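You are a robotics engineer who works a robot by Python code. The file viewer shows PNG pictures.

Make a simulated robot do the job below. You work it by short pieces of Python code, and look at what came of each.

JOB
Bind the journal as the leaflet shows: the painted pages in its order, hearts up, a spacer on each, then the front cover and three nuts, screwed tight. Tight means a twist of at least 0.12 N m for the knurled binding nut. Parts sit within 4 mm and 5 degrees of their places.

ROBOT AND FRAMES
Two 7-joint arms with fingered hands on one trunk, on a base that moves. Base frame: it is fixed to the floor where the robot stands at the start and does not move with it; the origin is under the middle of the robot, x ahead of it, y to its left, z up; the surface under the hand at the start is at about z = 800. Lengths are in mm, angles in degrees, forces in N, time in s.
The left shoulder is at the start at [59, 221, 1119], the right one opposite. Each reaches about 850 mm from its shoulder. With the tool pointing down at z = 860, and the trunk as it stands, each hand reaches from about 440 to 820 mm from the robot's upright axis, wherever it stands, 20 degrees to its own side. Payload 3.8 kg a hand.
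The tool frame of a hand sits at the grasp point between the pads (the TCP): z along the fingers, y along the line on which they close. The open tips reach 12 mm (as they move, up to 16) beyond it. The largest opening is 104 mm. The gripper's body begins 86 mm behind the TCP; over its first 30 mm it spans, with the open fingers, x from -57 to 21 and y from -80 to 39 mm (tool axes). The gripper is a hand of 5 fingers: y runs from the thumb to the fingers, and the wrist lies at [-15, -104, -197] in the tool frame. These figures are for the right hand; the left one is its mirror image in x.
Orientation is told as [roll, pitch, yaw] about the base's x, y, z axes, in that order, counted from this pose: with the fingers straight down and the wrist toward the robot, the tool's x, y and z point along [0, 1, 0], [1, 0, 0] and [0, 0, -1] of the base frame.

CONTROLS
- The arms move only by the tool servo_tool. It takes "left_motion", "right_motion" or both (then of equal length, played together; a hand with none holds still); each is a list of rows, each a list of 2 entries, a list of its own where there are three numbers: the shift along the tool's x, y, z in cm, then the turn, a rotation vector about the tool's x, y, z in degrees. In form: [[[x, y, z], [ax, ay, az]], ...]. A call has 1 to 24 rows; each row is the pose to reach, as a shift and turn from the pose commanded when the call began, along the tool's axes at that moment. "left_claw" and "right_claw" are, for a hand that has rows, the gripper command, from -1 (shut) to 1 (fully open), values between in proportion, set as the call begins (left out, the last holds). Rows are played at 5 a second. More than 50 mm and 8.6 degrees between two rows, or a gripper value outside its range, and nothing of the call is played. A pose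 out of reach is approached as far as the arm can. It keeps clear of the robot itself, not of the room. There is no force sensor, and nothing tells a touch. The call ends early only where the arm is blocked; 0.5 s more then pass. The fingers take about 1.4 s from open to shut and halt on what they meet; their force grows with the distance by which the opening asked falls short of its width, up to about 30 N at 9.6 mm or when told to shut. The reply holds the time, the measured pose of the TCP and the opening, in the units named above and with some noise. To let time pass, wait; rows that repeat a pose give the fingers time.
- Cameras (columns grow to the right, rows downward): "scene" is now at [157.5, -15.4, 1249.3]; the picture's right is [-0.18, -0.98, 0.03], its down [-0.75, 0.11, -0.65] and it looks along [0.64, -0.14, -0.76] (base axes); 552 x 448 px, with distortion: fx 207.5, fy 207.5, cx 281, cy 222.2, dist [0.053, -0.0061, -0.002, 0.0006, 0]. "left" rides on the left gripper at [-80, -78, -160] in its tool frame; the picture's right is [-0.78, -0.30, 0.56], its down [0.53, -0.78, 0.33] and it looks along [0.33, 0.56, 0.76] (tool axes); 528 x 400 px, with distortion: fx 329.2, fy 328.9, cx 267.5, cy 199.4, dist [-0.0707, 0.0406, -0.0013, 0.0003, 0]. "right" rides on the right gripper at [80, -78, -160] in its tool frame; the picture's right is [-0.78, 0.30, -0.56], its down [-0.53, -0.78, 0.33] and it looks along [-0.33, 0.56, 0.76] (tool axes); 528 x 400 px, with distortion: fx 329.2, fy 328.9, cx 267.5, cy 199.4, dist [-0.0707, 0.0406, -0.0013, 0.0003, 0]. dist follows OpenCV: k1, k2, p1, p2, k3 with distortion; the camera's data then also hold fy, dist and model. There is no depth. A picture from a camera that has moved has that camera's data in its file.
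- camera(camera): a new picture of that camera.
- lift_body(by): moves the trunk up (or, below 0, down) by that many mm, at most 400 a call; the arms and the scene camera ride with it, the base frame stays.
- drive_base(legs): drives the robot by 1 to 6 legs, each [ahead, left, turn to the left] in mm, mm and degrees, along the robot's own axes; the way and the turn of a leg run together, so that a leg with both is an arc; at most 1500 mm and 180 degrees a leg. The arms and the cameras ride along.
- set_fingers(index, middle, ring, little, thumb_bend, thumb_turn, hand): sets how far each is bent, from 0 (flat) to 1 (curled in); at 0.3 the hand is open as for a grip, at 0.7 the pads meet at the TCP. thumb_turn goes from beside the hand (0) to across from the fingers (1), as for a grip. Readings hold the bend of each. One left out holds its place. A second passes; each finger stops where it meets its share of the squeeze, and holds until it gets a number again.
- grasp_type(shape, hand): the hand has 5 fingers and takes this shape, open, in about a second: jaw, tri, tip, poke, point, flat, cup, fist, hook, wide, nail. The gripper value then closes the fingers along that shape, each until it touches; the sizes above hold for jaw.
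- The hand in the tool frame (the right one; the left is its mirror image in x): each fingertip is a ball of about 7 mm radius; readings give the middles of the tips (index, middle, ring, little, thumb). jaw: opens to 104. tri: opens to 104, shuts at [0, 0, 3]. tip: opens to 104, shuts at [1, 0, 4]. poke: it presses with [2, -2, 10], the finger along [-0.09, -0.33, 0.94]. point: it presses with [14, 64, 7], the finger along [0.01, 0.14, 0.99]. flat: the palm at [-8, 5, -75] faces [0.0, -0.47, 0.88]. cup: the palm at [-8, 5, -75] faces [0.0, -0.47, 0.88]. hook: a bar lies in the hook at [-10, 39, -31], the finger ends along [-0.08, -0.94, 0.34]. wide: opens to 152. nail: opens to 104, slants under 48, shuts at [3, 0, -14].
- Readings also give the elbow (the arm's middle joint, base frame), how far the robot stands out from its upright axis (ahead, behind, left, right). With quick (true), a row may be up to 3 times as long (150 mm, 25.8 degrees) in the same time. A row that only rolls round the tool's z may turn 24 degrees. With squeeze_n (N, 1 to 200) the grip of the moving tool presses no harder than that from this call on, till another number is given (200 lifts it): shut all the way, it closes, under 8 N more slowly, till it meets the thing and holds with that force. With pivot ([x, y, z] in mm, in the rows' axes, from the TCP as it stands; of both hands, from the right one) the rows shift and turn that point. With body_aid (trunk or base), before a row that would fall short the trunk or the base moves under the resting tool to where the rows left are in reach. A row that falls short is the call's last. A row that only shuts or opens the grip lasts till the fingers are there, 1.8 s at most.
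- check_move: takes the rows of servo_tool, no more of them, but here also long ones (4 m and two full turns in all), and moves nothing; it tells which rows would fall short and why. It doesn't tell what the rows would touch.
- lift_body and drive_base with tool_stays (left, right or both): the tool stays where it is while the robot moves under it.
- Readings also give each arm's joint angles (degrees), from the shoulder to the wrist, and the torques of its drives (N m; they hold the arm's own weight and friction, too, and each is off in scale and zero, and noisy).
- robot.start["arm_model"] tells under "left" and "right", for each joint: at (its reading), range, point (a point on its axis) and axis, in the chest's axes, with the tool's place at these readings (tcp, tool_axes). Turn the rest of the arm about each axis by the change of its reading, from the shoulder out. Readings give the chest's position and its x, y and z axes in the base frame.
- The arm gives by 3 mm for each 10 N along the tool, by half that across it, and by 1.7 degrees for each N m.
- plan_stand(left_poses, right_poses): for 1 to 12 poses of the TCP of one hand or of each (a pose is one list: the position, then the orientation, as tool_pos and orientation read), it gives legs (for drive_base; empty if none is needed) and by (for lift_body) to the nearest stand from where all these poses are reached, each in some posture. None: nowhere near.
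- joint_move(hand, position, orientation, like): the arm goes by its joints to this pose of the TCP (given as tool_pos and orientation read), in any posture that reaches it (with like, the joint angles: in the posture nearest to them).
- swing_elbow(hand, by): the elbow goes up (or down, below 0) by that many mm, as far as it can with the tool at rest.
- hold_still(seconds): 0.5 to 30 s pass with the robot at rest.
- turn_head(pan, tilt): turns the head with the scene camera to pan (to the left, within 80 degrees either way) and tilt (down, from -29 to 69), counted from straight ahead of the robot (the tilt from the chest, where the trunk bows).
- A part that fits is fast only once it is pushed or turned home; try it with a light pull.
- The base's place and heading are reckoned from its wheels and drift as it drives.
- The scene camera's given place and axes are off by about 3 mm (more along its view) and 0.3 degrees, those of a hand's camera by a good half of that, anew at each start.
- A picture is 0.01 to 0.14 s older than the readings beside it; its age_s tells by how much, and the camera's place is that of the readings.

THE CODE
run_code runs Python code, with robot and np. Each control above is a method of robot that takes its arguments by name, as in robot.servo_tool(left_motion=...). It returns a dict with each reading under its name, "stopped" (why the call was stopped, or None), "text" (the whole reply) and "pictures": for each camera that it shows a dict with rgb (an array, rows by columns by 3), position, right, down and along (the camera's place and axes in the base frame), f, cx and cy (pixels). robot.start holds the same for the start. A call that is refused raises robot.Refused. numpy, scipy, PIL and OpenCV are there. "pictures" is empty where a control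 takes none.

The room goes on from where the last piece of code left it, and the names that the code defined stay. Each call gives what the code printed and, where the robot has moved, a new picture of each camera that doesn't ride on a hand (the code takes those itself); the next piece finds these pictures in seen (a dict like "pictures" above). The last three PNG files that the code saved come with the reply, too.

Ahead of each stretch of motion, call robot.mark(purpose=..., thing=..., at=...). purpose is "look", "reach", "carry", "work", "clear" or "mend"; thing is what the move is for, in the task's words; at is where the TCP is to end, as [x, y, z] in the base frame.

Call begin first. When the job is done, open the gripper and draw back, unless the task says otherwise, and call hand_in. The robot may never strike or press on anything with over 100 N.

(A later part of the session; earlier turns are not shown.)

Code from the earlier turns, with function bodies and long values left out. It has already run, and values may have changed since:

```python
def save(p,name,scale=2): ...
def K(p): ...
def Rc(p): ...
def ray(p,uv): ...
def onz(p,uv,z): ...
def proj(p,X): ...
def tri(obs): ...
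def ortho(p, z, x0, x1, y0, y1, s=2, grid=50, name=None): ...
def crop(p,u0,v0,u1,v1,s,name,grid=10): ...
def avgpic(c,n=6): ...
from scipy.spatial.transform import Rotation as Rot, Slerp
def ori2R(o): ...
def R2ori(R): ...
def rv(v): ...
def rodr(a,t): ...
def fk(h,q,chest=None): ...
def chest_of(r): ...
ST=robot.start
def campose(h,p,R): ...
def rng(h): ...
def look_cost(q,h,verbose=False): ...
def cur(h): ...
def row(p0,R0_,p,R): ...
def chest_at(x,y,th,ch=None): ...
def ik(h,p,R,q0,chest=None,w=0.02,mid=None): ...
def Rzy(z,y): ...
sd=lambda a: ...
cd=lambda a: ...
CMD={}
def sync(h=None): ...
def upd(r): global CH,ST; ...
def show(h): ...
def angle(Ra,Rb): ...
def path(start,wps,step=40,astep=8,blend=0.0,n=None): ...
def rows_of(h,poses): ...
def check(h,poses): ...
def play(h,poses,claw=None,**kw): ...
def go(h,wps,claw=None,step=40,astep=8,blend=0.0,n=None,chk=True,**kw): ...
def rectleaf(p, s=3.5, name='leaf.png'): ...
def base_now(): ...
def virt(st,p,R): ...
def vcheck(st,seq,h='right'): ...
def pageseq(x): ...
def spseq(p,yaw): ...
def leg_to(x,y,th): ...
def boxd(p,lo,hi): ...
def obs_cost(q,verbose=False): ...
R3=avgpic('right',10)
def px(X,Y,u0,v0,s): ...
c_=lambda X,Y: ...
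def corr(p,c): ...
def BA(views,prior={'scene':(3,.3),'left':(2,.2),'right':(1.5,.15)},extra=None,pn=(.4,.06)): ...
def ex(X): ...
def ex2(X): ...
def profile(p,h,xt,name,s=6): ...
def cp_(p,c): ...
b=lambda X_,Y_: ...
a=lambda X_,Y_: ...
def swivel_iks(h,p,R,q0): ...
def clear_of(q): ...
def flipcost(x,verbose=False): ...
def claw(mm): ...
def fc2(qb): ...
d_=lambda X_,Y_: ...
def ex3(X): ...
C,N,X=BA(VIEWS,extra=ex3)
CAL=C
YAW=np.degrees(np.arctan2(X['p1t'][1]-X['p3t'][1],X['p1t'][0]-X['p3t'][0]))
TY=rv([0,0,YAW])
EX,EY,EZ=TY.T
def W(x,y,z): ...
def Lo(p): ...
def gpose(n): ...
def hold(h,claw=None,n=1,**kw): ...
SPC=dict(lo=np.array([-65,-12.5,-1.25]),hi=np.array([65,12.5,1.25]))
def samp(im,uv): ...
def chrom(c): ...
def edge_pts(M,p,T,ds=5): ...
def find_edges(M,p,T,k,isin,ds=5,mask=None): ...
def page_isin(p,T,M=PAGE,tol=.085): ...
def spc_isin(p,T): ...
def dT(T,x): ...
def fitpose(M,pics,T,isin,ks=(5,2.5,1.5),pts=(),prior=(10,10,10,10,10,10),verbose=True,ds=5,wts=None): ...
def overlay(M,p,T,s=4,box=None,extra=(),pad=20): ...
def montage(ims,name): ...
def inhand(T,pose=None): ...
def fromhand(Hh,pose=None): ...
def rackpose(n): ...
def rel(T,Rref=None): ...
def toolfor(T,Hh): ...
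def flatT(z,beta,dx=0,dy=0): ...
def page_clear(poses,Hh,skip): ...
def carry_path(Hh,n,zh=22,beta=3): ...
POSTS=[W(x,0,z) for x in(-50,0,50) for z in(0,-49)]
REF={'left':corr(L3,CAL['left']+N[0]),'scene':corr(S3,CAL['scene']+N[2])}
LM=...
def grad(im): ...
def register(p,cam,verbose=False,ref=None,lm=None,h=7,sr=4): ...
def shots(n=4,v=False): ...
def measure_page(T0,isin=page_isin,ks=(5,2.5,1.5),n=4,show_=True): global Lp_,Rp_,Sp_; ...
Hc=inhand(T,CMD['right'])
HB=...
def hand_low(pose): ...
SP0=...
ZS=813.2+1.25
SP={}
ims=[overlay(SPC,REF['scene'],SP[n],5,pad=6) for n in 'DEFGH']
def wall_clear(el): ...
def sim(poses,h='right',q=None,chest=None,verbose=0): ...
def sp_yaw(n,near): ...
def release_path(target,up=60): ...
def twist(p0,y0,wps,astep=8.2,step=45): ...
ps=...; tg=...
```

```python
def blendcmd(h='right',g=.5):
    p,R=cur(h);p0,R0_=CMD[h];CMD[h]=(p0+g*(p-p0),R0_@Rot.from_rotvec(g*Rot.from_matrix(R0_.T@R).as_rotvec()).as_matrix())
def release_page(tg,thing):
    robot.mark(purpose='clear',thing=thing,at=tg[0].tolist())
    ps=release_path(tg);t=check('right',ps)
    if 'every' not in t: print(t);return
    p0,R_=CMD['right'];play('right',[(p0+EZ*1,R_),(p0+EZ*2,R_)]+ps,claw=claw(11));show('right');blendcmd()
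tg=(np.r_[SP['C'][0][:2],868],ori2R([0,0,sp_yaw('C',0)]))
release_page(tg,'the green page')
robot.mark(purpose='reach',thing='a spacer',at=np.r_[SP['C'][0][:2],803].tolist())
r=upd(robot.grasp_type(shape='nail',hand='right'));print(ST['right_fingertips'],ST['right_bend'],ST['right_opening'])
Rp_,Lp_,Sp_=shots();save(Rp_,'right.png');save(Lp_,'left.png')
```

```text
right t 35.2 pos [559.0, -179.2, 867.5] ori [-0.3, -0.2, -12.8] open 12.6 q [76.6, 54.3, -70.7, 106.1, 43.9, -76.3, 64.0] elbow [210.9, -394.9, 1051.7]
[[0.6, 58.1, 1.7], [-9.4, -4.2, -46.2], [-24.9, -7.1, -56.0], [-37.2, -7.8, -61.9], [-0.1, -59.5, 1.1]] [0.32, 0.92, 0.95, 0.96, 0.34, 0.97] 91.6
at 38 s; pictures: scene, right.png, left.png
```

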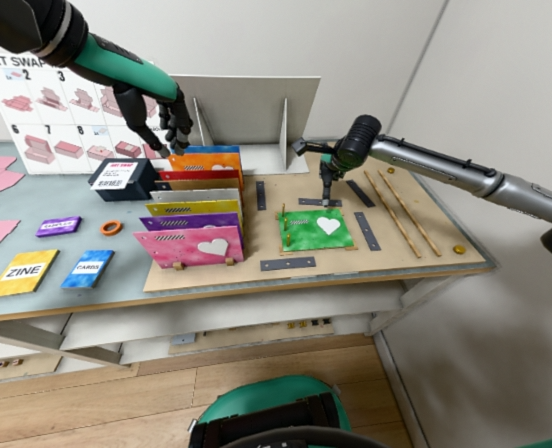

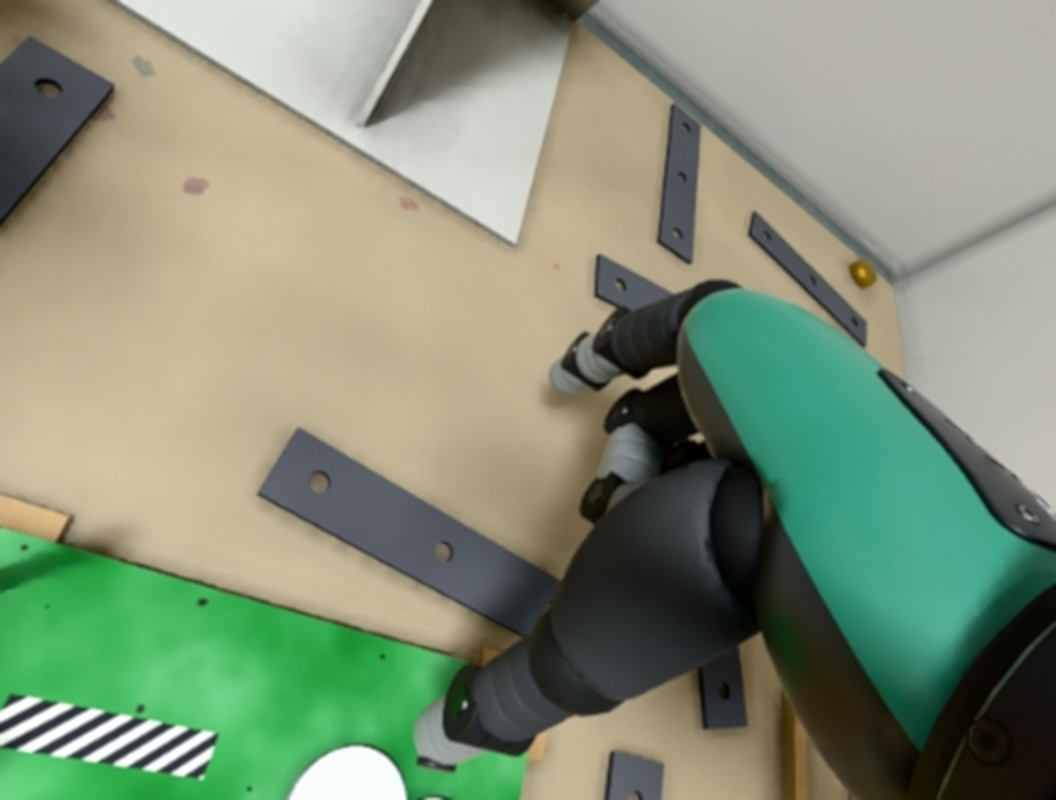

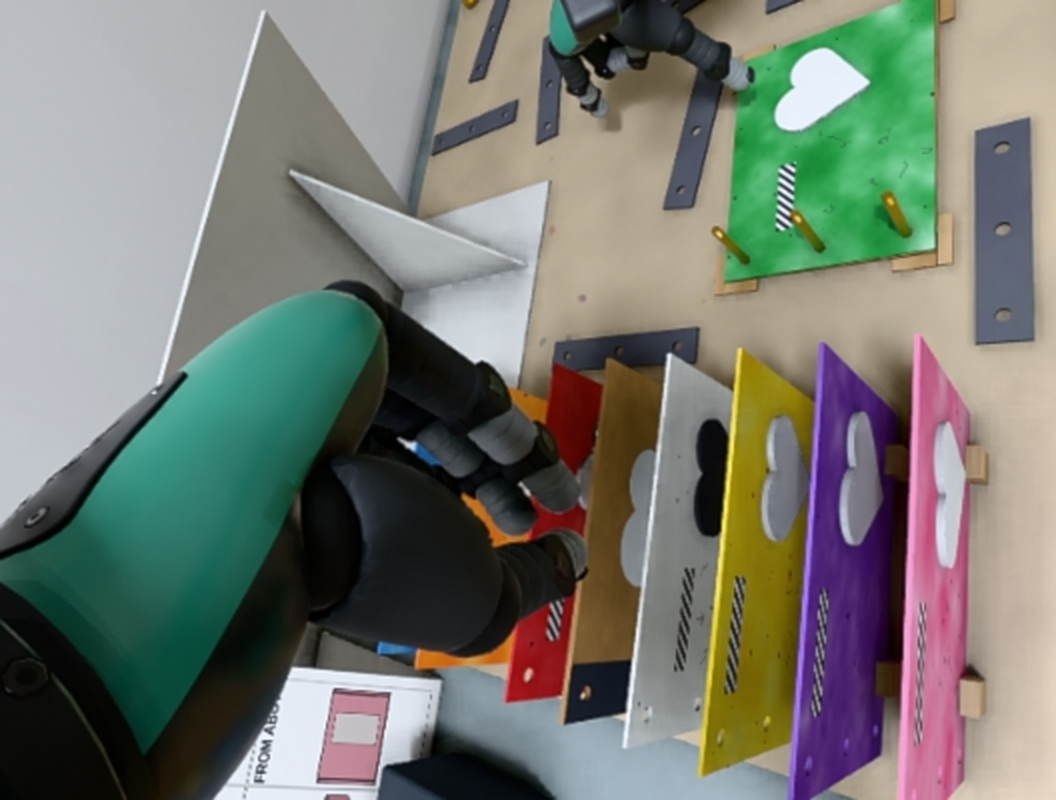

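```python
LM['left']=[l for l in LM['left'] if l[1]!=942]
for w in (25,26,27):
  for th in (2.5,3):
    M=dict(lo=np.array([-65,-w/2,-th/2]),hi=np.array([65,w/2,th/2]))
    T_=fitpose(M,[Rp_,Lp_,Sp_],SP['C'],spc_isin,ks=(4,2.5,1.5),prior=(10,10,3,.01,.01,10));print(w,th,T_[0],np.degrees(Rot.from_matrix(T_[1]).as_rotvec()))
montage([overlay(M,Rp_,T_,8,box=(120,205,290,330))],'c1.png')
go('right',[(np.r_[SP['C'][0][:2],830],tg[1])],claw=claw(38),step=13)
print(ST['right_fingertips'],ST['right_bend'],ST['right_opening'])
Rp_,Lp_,Sp_=shots();save(Rp_,'right.png');crop(Lp_,280,10,400,130,8,'c2.png')
```

```text
n 50 mad 0.35 mean -0.13;  n 53 mad 0.39 mean -0.36;  n 54 mad 0.17 mean -0.13;
25 2.5 [ 557.92 -179.86  814.68] [-0.   -0.   76.89]
  n 50 mad 0.33 mean -0.42;  n 53 mad 0.23 mean -0.28;  n 55 mad 0.15 mean -0.1;
25 3 [ 558.07 -179.95  814.35] [-0.   -0.   76.86]
  n 50 mad 0.11 mean -0.09;  n 54 mad 0.14 mean -0.13;  n 53 mad 0.15 mean -0.07;
26 2.5 [ 558.7  -180.21  813.35] [-0.   -0.   76.84]
  n 50 mad 0.05 mean -0.0;  n 55 mad 0.11 mean -0.05;  n 54 mad 0.17 mean -0.01;
26 3 [ 558.77 -180.29  813.1 ] [-0.   -0.   76.83]
  n 50 mad 0.41 mean 0.42;  n 54 mad 0.14 mean 0.12;  n 54 mad 0.25 mean -0.01;
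27 2.5 [ 559.2  -180.47  812.31] [-0.  -0.  76.7]
  n 50 mad 0.42 mean 0.39;  n 54 mad 0.25 mean 0.19;  n 54 mad 0.24 mean 0.04;
27 3 [ 559.32 -180.53  812.2 ] [-0.   -0.   76.68]
right t 41.2 pos [557.2, -178.3, 831.1] ori [0.0, 0.0, -13.2] open 43.6 q [74.5, 54.1, -73.9, 104.8, 41.0, -72.3, 66.8] elbow [206.9, -391.4, 1042.6]
[[1.5, 27.8, -13.2], [-8.6, -3.6, -46.7], [-24.9, -7.1, -56.0], [-37.2, -7.8, -61.9], [1.3, -29.8, -15.3]] [0.63, 0.93, 0.95, 0.96, 0.4, 1.0] 43.6
at 41 s; pictures: scene, c1.png, right.png, c2.png
```

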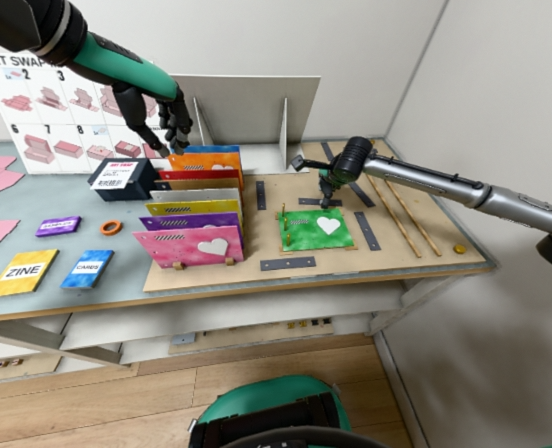

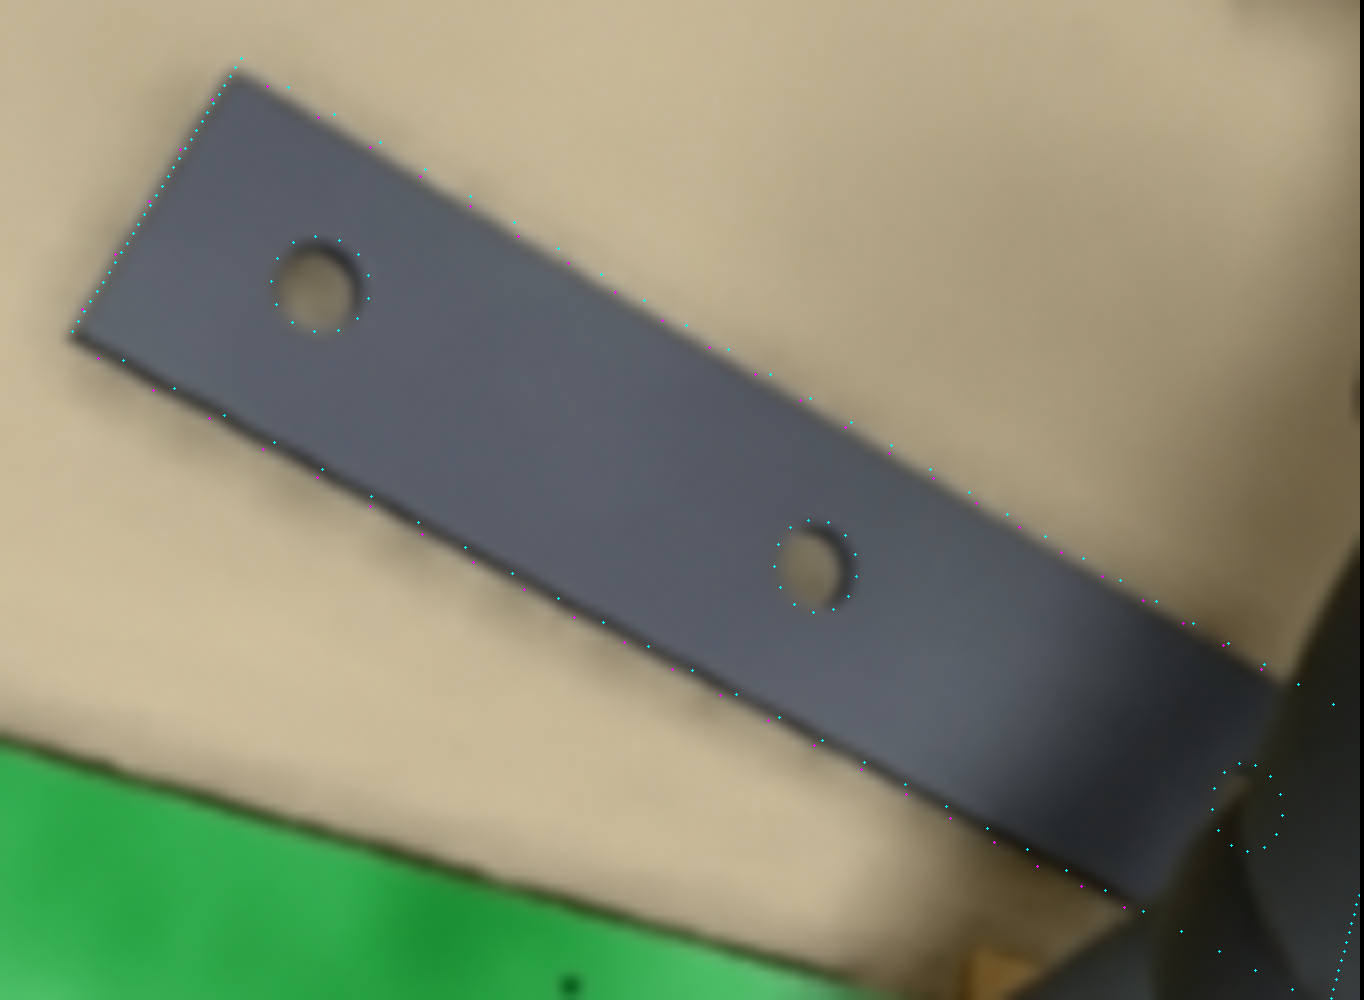

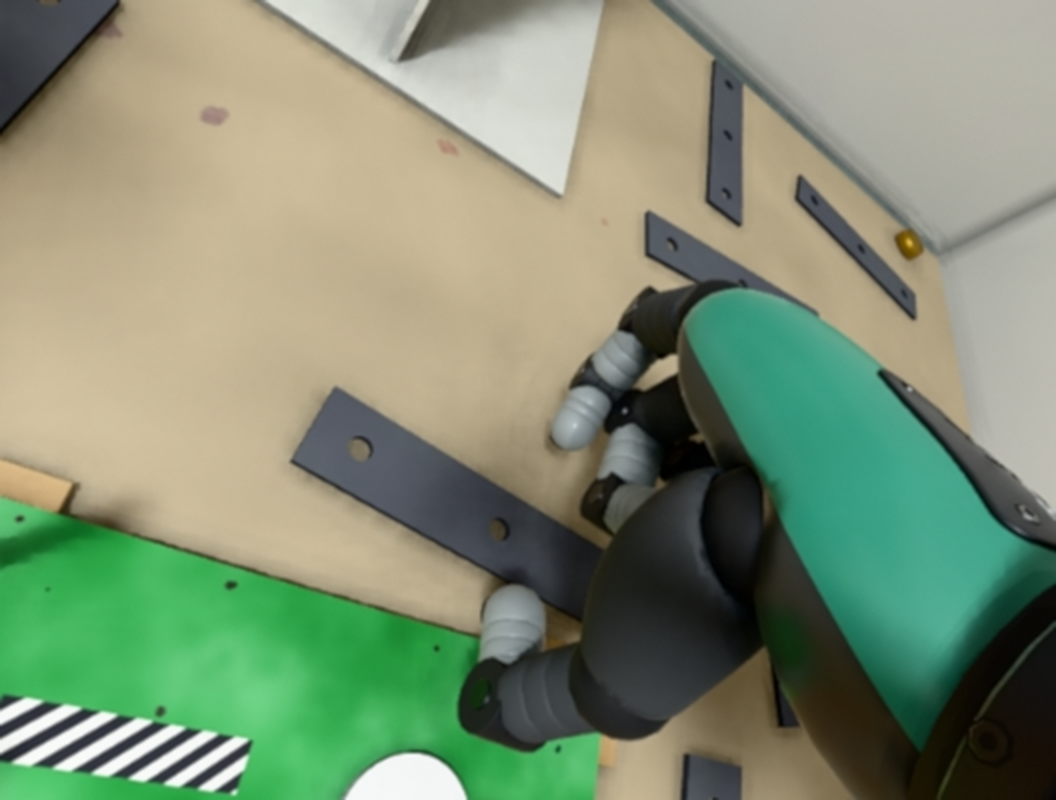

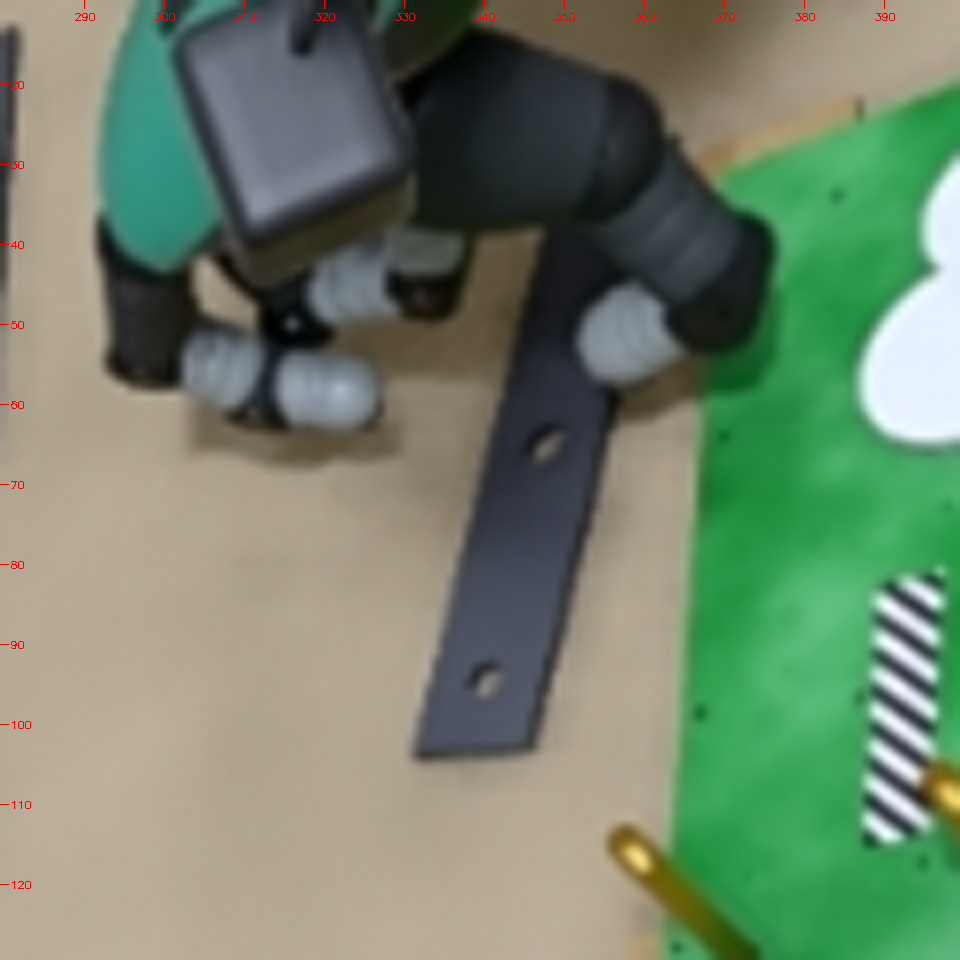

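```python
SPC=dict(lo=np.array([-65,-13.,-1.5]),hi=np.array([65,13.,1.5]))
Ts=fitpose(SPC,[Rp_],(np.array([558.77,-180.29,813.1]),T_[1]),spc_isin,ks=(4,2.5,1.5),prior=(10,10,.3,.01,.01,10));print(Ts[0])
Hs_=inhand(Ts);print('in tool',Hs_[0],np.degrees(Rot.from_matrix(Hs_[1]).as_rotvec()), 'cmd-meas',CMD['right'][0]-cur('right')[0])
Rn=ori2R([0,0,np.degrees(np.arctan2(Ts[1][1,0],Ts[1][0,0]))-90])
pg=CMD['right'][0]+Rn@np.array([Hs_[0][0]-2,Hs_[0][1]+1+1.0,0])
play('right',[(np.r_[pg[:2],z],Rn) for z in (822,815,810,806)],claw=claw(29));show('right');print(ST['right_fingertips'],ST['right_joint torques'])
Rp_=cp_(avgpic('right',3),'right');crop(Rp_,140,150,380,390,5,'c1.png')
```

```text
n 42 mad 0.05 mean -0.04;
[ 558.42 -180.67  813.29]
in tool [-2.03  1.73 17.81] [180.    -0.27  -0.  ] cmd-meas [ 0.62 -1.25 -1.1 ]
right t 42.5 pos [561.1, -183.8, 807.5] ori [0.0, -0.1, -13.1] open 28.2 q [72.4, 53.6, -74.5, 102.6, 39.1, -69.4, 66.9] elbow [205.0, -392.9, 1035.8]
[[2.4, 21.4, -14.8], [-8.6, -3.6, -46.7], [-24.9, -7.1, -56.0], [-36.4, -7.8, -62.2], [2.4, -21.3, -15.4]] [9.24, 3.13, 8.25, 1.37, -0.35, 0.01, 0.07]
at 42 s; pictures: scene, c1.png
```

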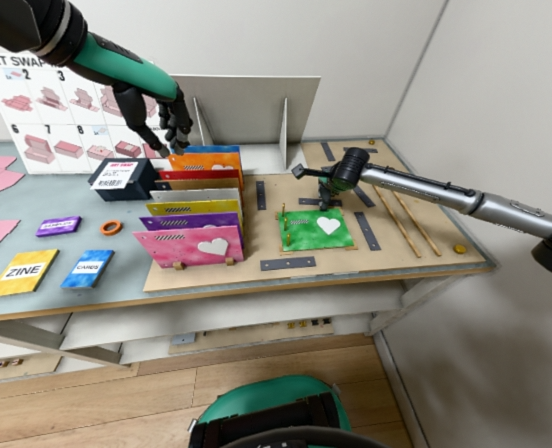

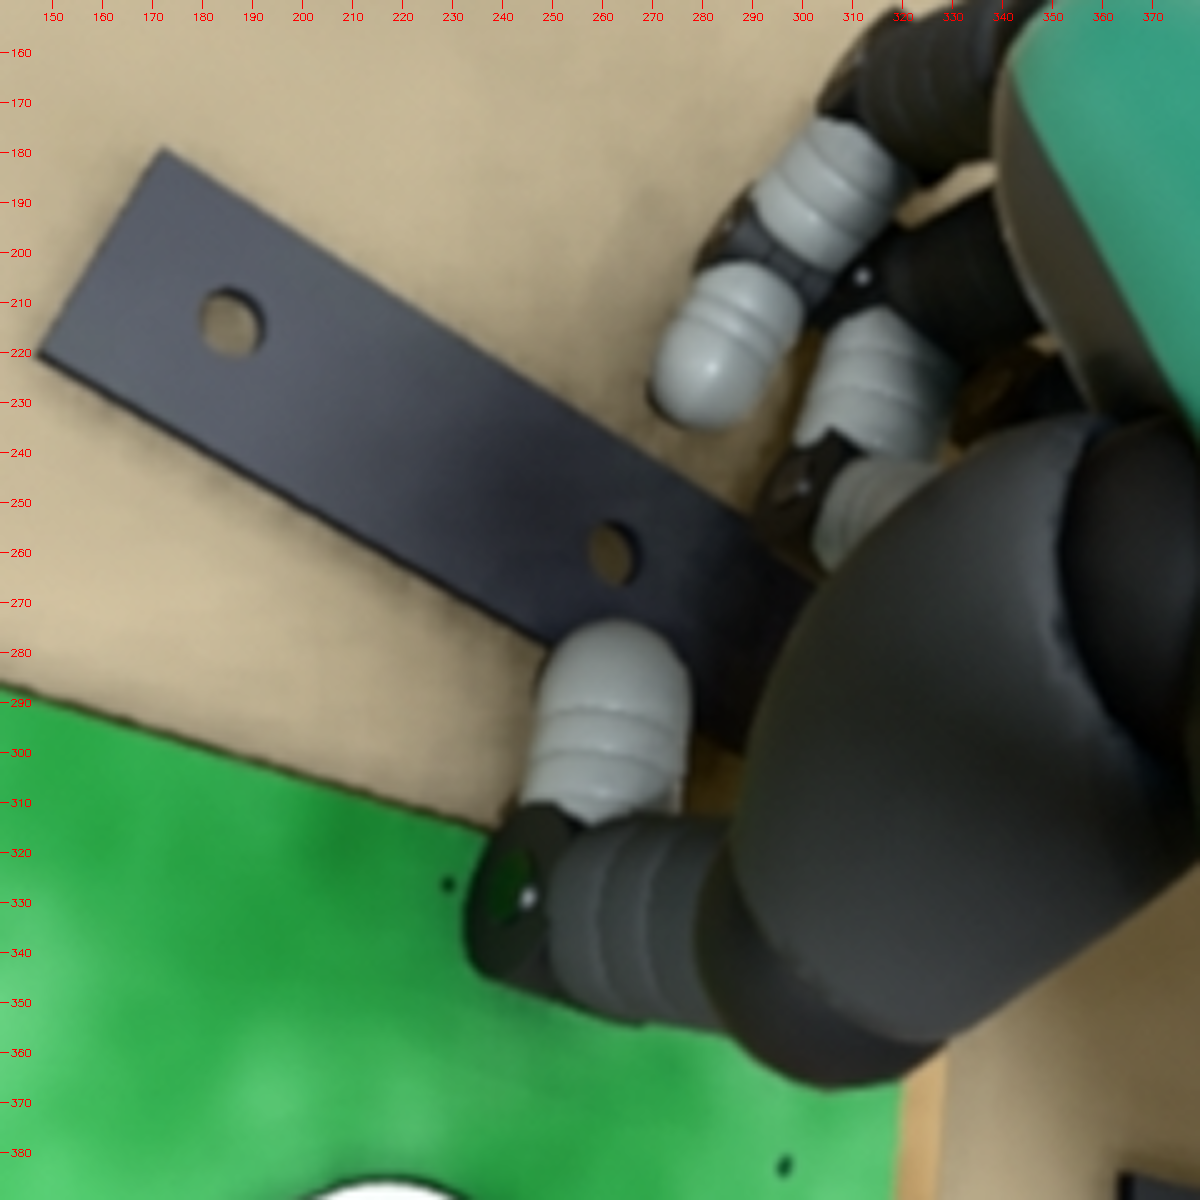

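```python
Ts=fitpose(SPC,[Rp_],Ts,spc_isin,ks=(4,2.5,1.5),prior=(10,10,1,.01,.01,10));print(Ts[0])
Hs_=inhand(Ts);print('in tool',Hs_[0])
pg=CMD['right'][0]+Rn@np.array([Hs_[0][0]-2.4,Hs_[0][1]+0.8,0])
play('right',[(np.r_[pg[:2],z],Rn) for z in (806,806,804,802.5)],claw=claw(35));show('right');print(ST['right_fingertips'],ST['right_joint torques'])
Rp_=cp_(avgpic('right',3),'right');crop(Rp_,140,150,380,390,5,'c1.png')
Ts=fitpose(SPC,[Rp_],Ts,spc_isin,ks=(4,2.5,1.5),prior=(10,10,3,.01,.01,10));print(Ts[0],inhand(Ts)[0])
```

```text
n 34 mad 0.03 mean 0.01;
[ 558.28 -179.25  812.69]
in tool [ 3.79 -3.77 -5.19]
right t 43.5 pos [558.4, -182.2, 809.3] ori [0.1, 0.1, -13.2] open 36.2 q [72.2, 53.5, -74.4, 102.8, 39.1, -69.6, 67.1] elbow [209.1, -391.9, 1035.9]
[[1.5, 23.9, -12.9], [-8.6, -3.6, -46.7], [-24.9, -7.1, -56.0], [-36.4, -7.8, -62.2], [0.5, -25.6, -14.6]] [6.12, 2.44, 5.06, 1.56, 0.58, -0.06, 0.01]
  n 35 mad 0.03 mean 0.0;
[ 559.13 -179.93  813.82] [ 2.38  0.18 -4.51]
at 44 s; pictures: scene, c1.png
```

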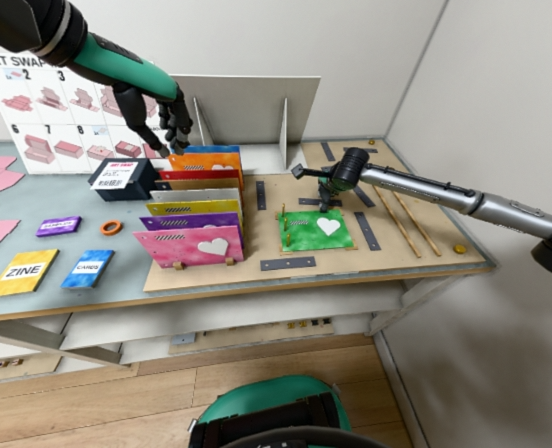

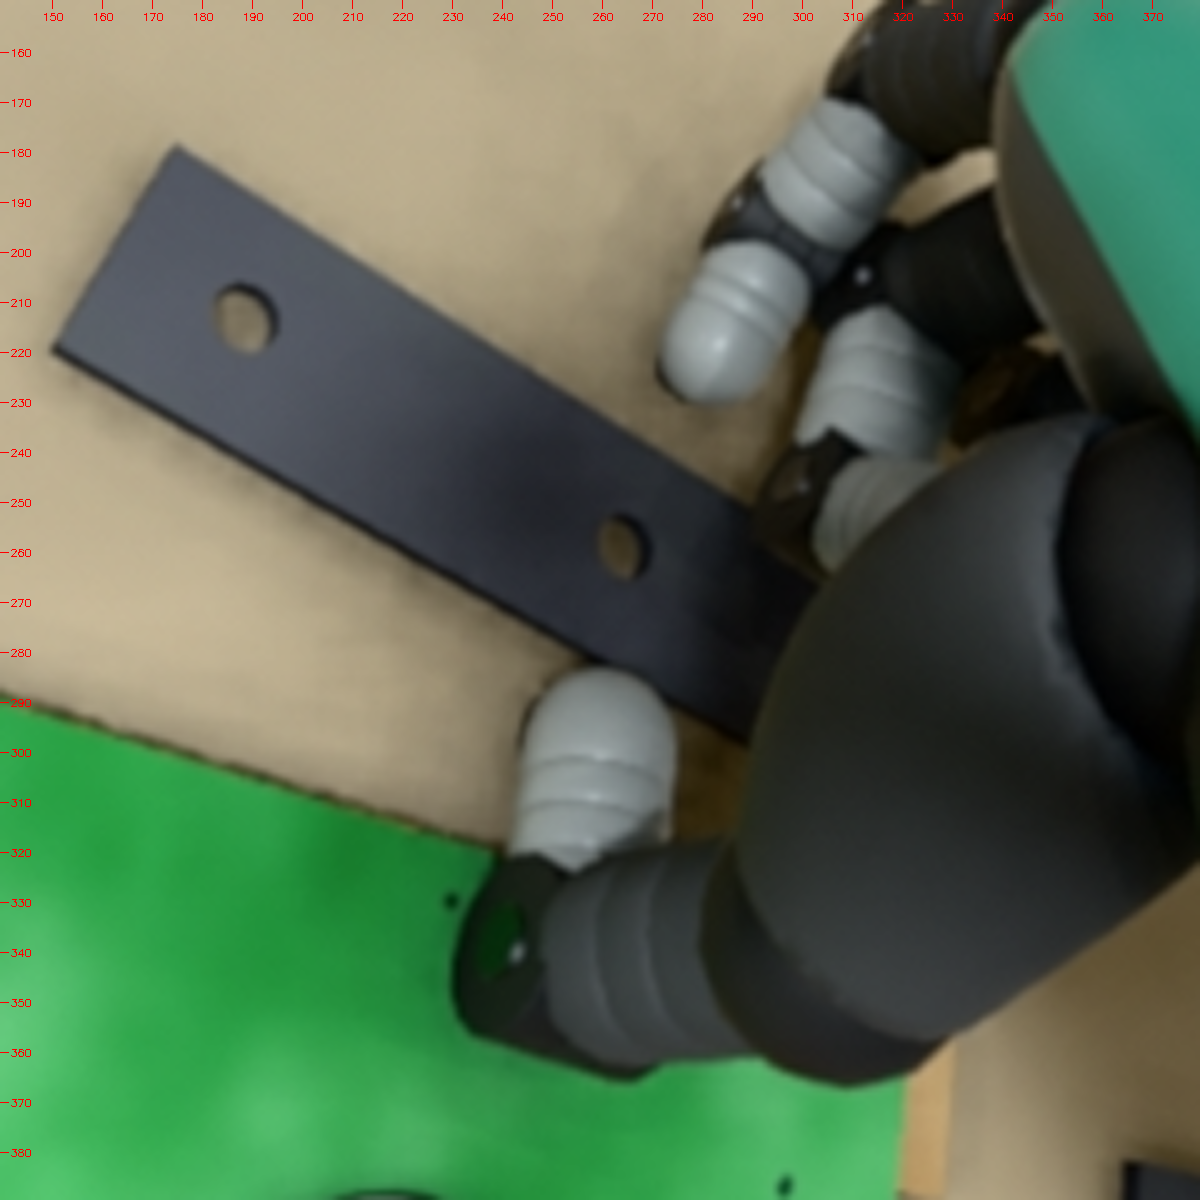

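```python
pg=CMD['right'][0].copy();pg[2]=806.5
play('right',[(pg,Rn)]);play('right',[(pg,Rn)],claw=-1,squeeze_n=5);show('right');print(ST['right_fingertips'],ST['right_joint torques'])
robot.mark(purpose='carry',thing='a spacer',at=W(0,0,-50).tolist())
play('right',[(pg+EZ*k,Rn) for k in(8,16,24)]);show('right');print(ST['right_fingertips'])
Rp_,Lp_,Sp_=shots(3);crop(Rp_,120,130,380,390,5,'c1.png');crop(Lp_,280,0,400,130,8,'c2.png')
```

```text
right t 45.7 pos [557.0, -180.1, 808.6] ori [0.0, 0.0, -13.1] open 19.0 q [72.1, 53.7, -74.4, 103.4, 38.8, -69.8, 67.3] elbow [209.6, -394.6, 1036.5]
[[2.8, 16.2, -12.8], [-9.0, -3.2, -52.5], [-25.5, -7.4, -60.7], [-35.9, -6.9, -65.1], [1.9, -20.2, -14.2]] [8.94, 4.2, 8.15, 1.69, -0.6, 0.22, 0.23]
right t 46.7 pos [556.3, -180.5, 831.0] ori [-0.1, -0.1, -13.2] open 18.4 q [73.7, 54.3, -72.8, 104.7, 40.9, -72.3, 66.1] elbow [211.3, -394.2, 1040.0]
[[3.3, 17.1, -12.1], [-8.7, -2.3, -57.3], [-24.6, -6.1, -63.9], [-36.7, -5.3, -69.1], [2.7, -20.3, -15.5]]
at 47 s; pictures: scene, c1.png, c2.png
```

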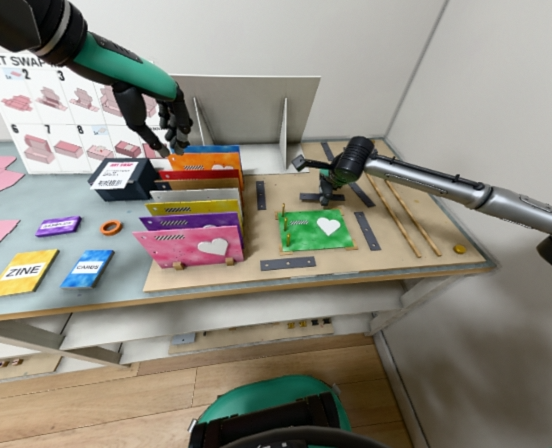

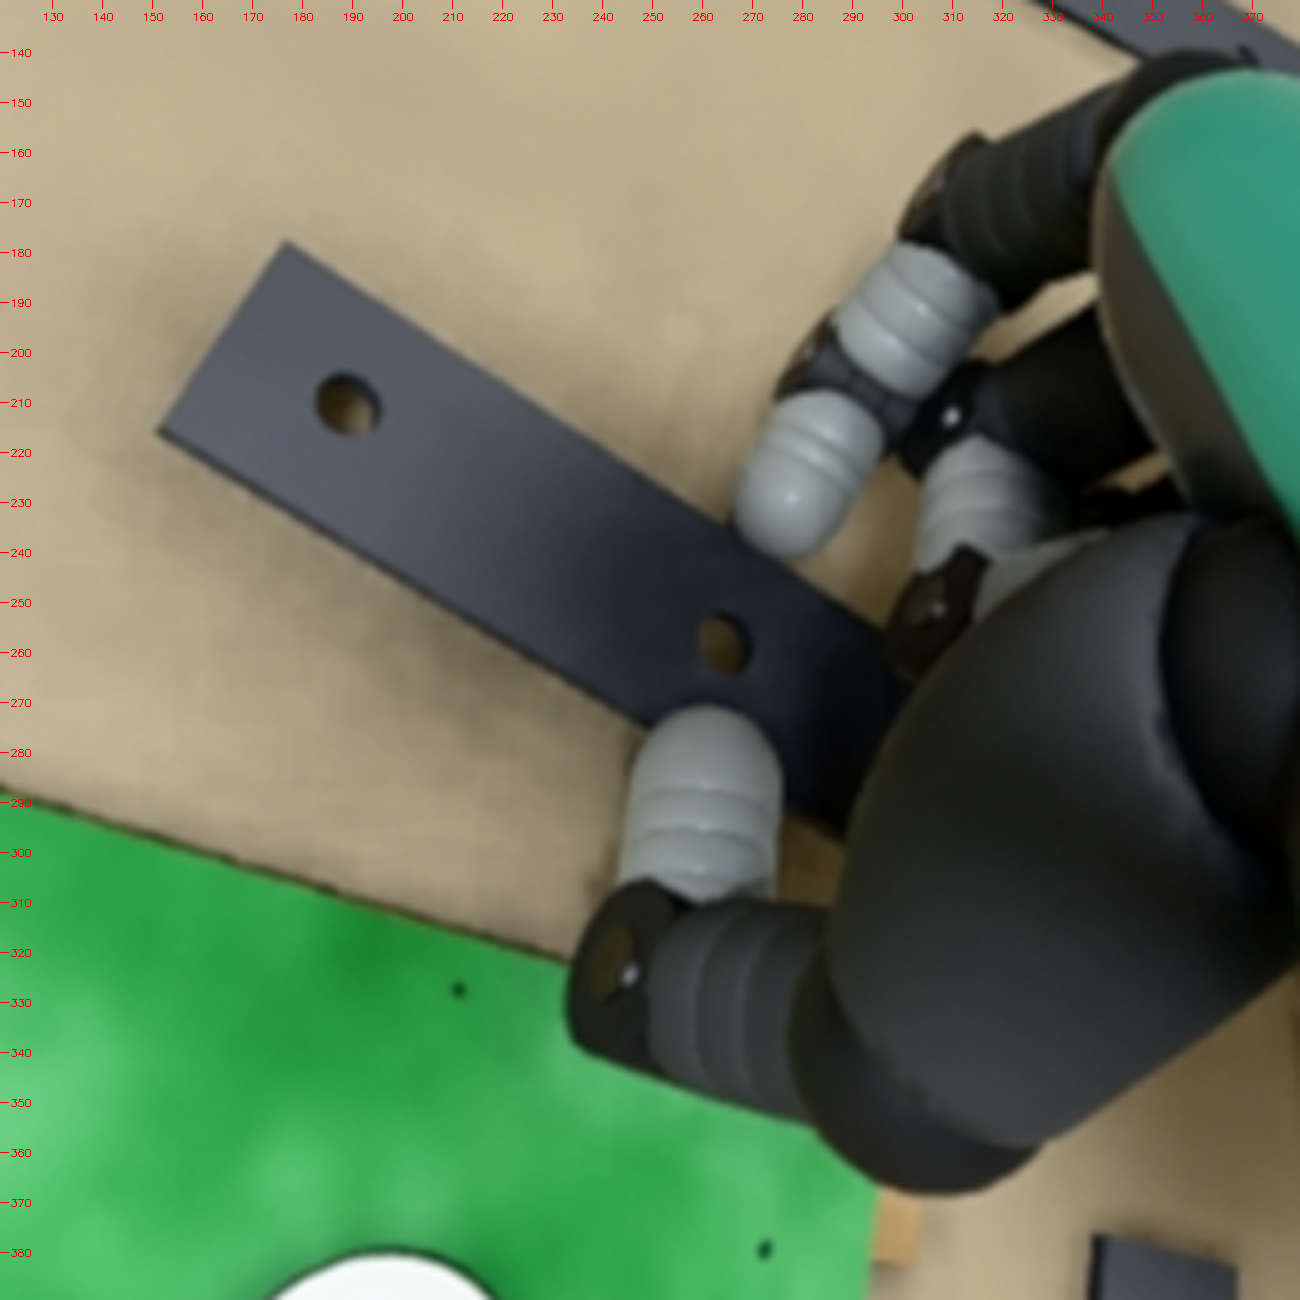

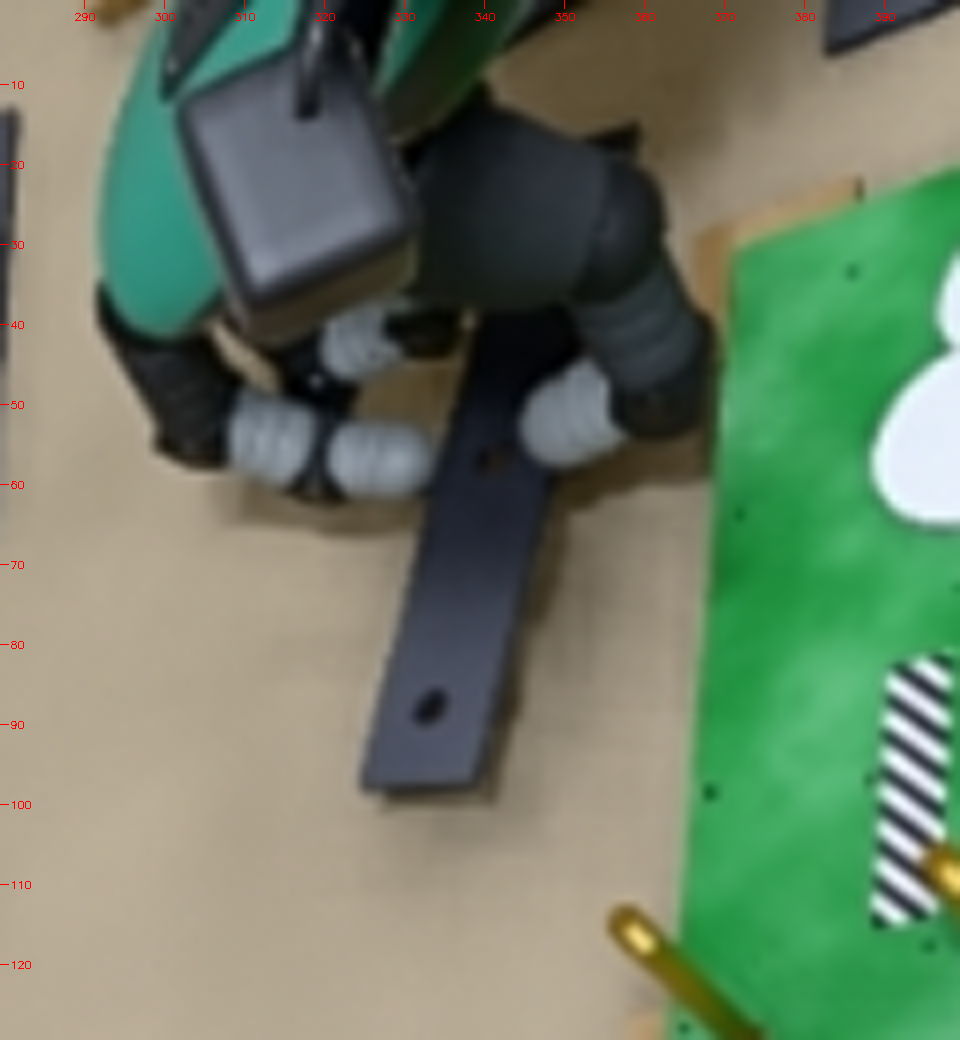

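```python
T0=fromhand((np.array([2.4,-1,-5.]),Hs_[1]))
Ts=fitpose(SPC,[Rp_,Lp_,Sp_],T0,spc_isin,ks=(4,2.5,1.5),prior=(5,5,3,5,5,5));Hs=inhand(Ts);print(Hs[0],np.degrees(Rot.from_matrix(Hs_[1].T@Hs[1]).as_rotvec()))
blendcmd()
def sflat(z,dx=0,dy=0): return (W(dx,dy,z),TY@rv([0,0,180]))
def spacer_carry(Hs,zh=10):
    p0,R_=CMD['right'];y0=R2ori(R_)[2];end=toolfor(sflat(zh),Hs);y1=R2ori(end[1])[2]
    m=p0*.75+end[0]*.25;m[2]=end[0][2]+12;m2=p0*.15+end[0]*.85;m2[2]=end[0][2]+12
    ps=twist(p0,y0,[(m,y0*.8+y1*.2),(m2,y0*.15+y1*.85),(end[0],y1)],astep=7.9)
    dR=ori2R([0,0,y1]).T@end[1];v=Rot.from_matrix(dR).as_rotvec()
    return [(p,R@Rot.from_rotvec(v*(i+1)/len(ps)).as_matrix()) for i,(p,R) in enumerate(ps)]
def sp_clear(ps,Hs):
    G=np.array([[x,y,0] for x in np.linspace(-65,65,14) for y in (-13,0,13)])
    return min(boxd(Lo(fromhand(Hs,q)[0]+G@fromhand(Hs,q)[1].T),[-53,-3,-60],[53,3,0]).min() for q in ps)
ps=spacer_carry(Hs);print(len(ps),sp_clear(ps,Hs),R2ori(ps[-1][1]),check('right',ps));sim(ps)
play('right',ps);show('right')
def measure_sp(T0,ks=(4,2.5,1.5),n=4):
    global Rp_,Lp_,Sp_
    Rp_,Lp_,Sp_=shots(n);T=fitpose(SPC,[Rp_,Lp_,Sp_],T0,spc_isin,ks=ks,wts=[.5,1,.6],prior=(5,5,5,3,5,5));print('spacer',rel(T,TY@rv([0,0,180])))
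    montage([overlay(SPC,Lp_,T,6,box=(335,60,480,150),extra=POSTS),overlay(SPC,Rp_,T,4,box=(120,160,310,320),extra=POSTS)],'c1.png');return T
Ts=measure_sp(fromhand(Hs))
```

```text
n 32 mad 0.07 mean -0.04;  n 38 mad 0.26 mean 0.13;  n 39 mad 0.18 mean 0.09;
[ 1.03 -0.9  -7.47] [ 4.94  1.93 -1.98]
13 9.999999999999886 [ 1.84 -5.07 87.63] every row is in reach
sim: wall 54 err 0.0 min|j6| 53.0 margin [ 93.  73.  75.  31.  57.  45. 113.] end [ 75.  50. -68.  98. 107. -66. -49.] [ 227. -379. 1039.]
right t 50.3 pos [467.3, -51.5, 868.2] ori [1.9, -5.1, 87.8] open 19.3 q [75.1, 49.9, -68.0, 98.0, 106.8, -66.1, -49.4] elbow [230.6, -378.4, 1035.3]
  n 25 mad 0.12 mean 0.08;  n 22 mad 0.24 mean 0.05;  n 14 mad 0.3 mean 0.25;
spacer (array([-1.29, -1.8 ,  9.  ]), array([-4.88,  3.33,  1.97]))
at 50 s; pictures: scene, c1.png
```

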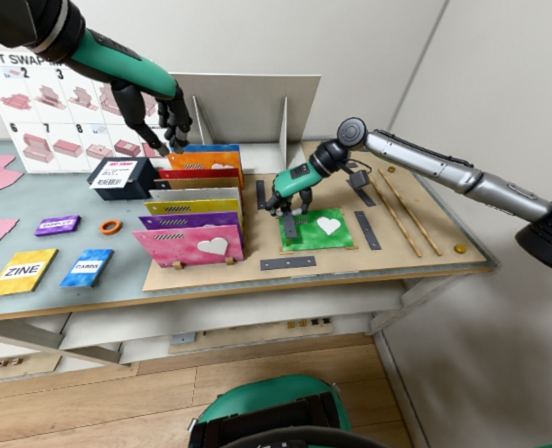

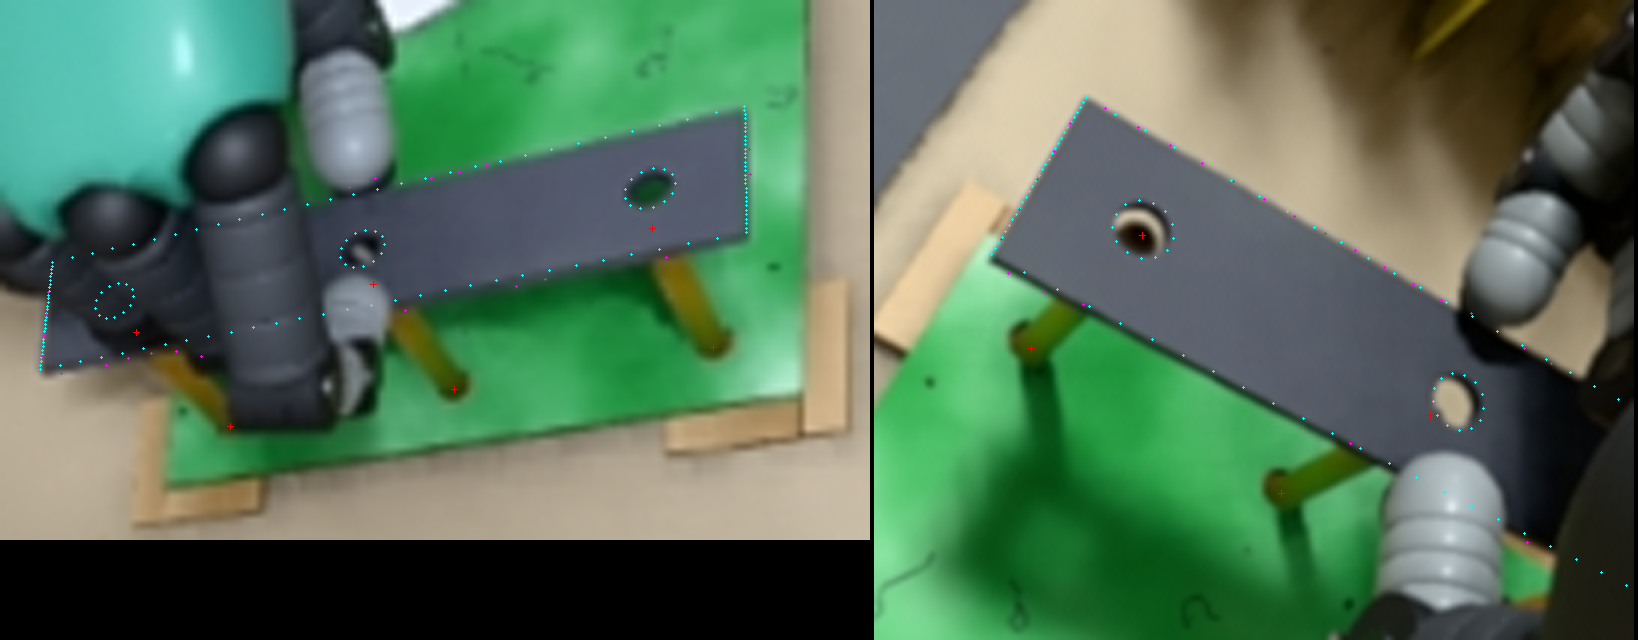

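```python
def spc_isin(p,T):
    def f(pr):
        r,g,b=(pr+6).T;return (b>g*.99)&(g>r*.88)&(g<r*1.22)&(b<r*1.6)&(pr.sum(1)<420)
    return f
for w in ([.5,1,.6],[1,1,1],[1,.01,.01],[.01,1,1]):
    T_=fitpose(SPC,[Rp_,Lp_,Sp_],Ts,spc_isin,ks=(3,2,1.5),wts=w,prior=(5,5,5,5,5,5),ds=3);print(w,rel(T_,TY@rv([0,0,180])))
Ts=fitpose(SPC,[Rp_,Lp_,Sp_],Ts,spc_isin,ks=(3,2,1.5),wts=[.7,1,.7],prior=(5,5,5,5,5,5),ds=3)
montage([overlay(SPC,Lp_,Ts,6,box=(335,60,480,150),extra=POSTS),overlay(SPC,Rp_,Ts,4,box=(120,160,310,320),extra=POSTS)],'c1.png');montage([overlay(SPC,Sp_,Ts,12,box=(265,190,320,255),extra=POSTS)],'c2.png')
```

```text
n 54 mad 0.24 mean 0.23;  n 69 mad 0.15 mean 0.09;  n 59 mad 0.17 mean 0.06;
[0.5, 1, 0.6] (array([-1.35, -1.77,  8.91]), array([-6.33,  3.36,  2.  ]))
  n 54 mad 0.1 mean 0.1;  n 68 mad 0.24 mean 0.13;  n 59 mad 0.15 mean 0.07;
[1, 1, 1] (array([-1.26, -1.79,  8.88]), array([-5.4 ,  3.36,  1.92]))
  n 54 mad 0.05 mean -0.02;  n 69 mad 0.38 mean 0.22;  n 58 mad 0.15 mean 0.06;
[1, 0.01, 0.01] (array([-1.22, -1.7 ,  8.8 ]), array([-4.52,  3.03,  2.09]))
  n 53 mad 0.52 mean 0.41;  n 69 mad 0.13 mean 0.01;  n 59 mad 0.17 mean 0.04;
[0.01, 1, 1] (array([-1.5 , -1.74,  9.09]), array([-7.24,  3.33,  2.04]))
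  n 54 mad 0.16 mean 0.17;  n 69 mad 0.2 mean 0.1;  n 58 mad 0.16 mean 0.06;
at 50 s; pictures: c1.png, c2.png
```

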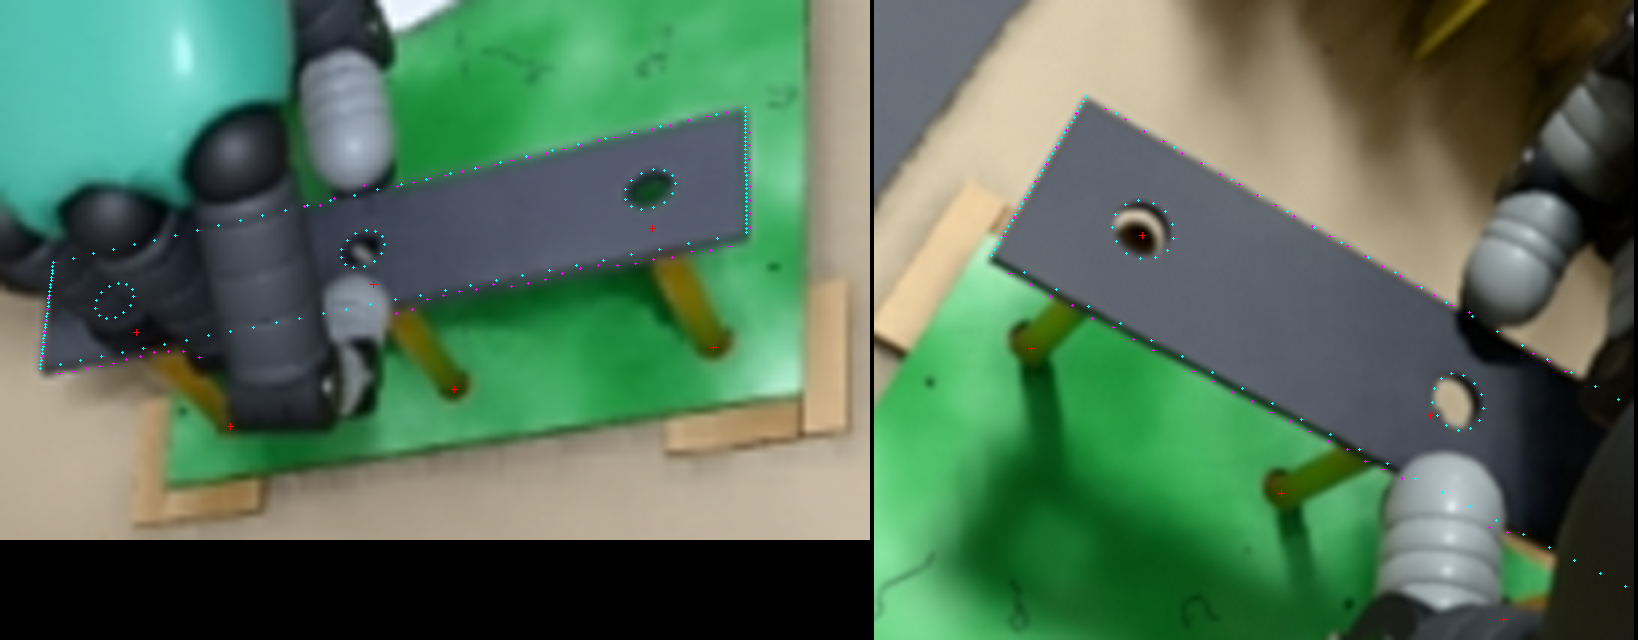

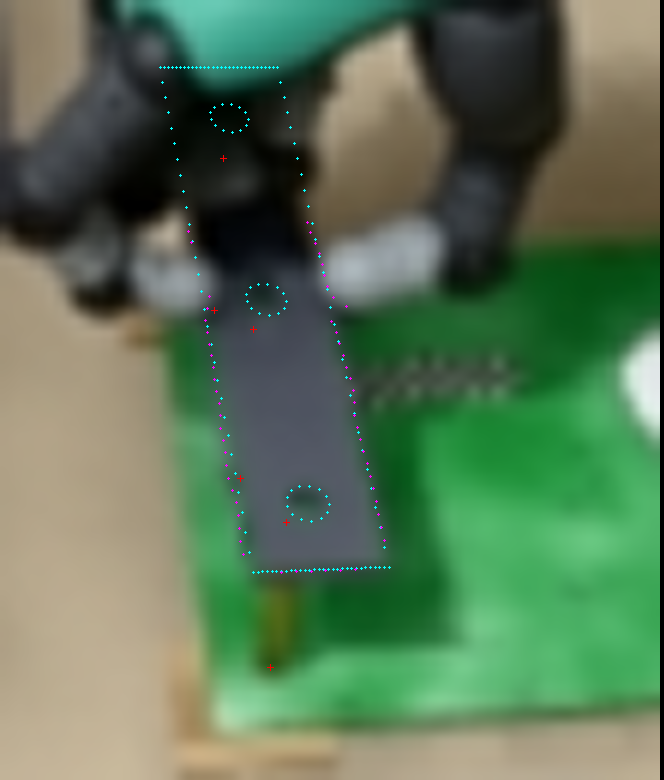

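```python
def measure_sp(T0,ks=(3,2,1.5),n=4):
    global Rp_,Lp_,Sp_
    Rp_,Lp_,Sp_=shots(n);T=fitpose(SPC,[Rp_,Lp_,Sp_],T0,spc_isin,ks=ks,wts=[.7,1,.7],prior=(5,5,5,2,5,5),ds=3);print('spacer',rel(T,TY@rv([0,0,180])))
    montage([overlay(SPC,Lp_,T,6,box=(335,60,480,150),extra=POSTS),overlay(SPC,Rp_,T,4,box=(120,160,310,320),extra=POSTS)],'c1.png');return T
Hm=inhand(Ts);print(Hm[0],np.degrees(Rot.from_matrix(Hs_[1].T@Hm[1]).as_rotvec()))
Hc=inhand(Ts,CMD['right'])
go('right',[toolfor(sflat(4.5),Hc)],n=2,chk=False)
Ts=measure_sp(fromhand(Hc,CMD['right']))
```

```text
[ 1.98 -2.53 -6.37] [-0.83  5.35  0.04]
right t 51.2 pos [468.5, -50.3, 865.0] ori [5.5, 0.6, 85.5] open 19.3 q [78.2, 46.4, -70.5, 95.4, 103.5, -70.4, -42.5] elbow [239.9, -366.2, 1041.7]
  n 45 mad 0.29 mean 0.33;  n 70 mad 0.34 mean 0.28;  n 66 mad 0.43 mean 0.09;
spacer (array([0.32, 0.58, 6.43]), array([ 0.55, -0.07, -0.23]))
at 51 s; pictures: scene, c1.png
```

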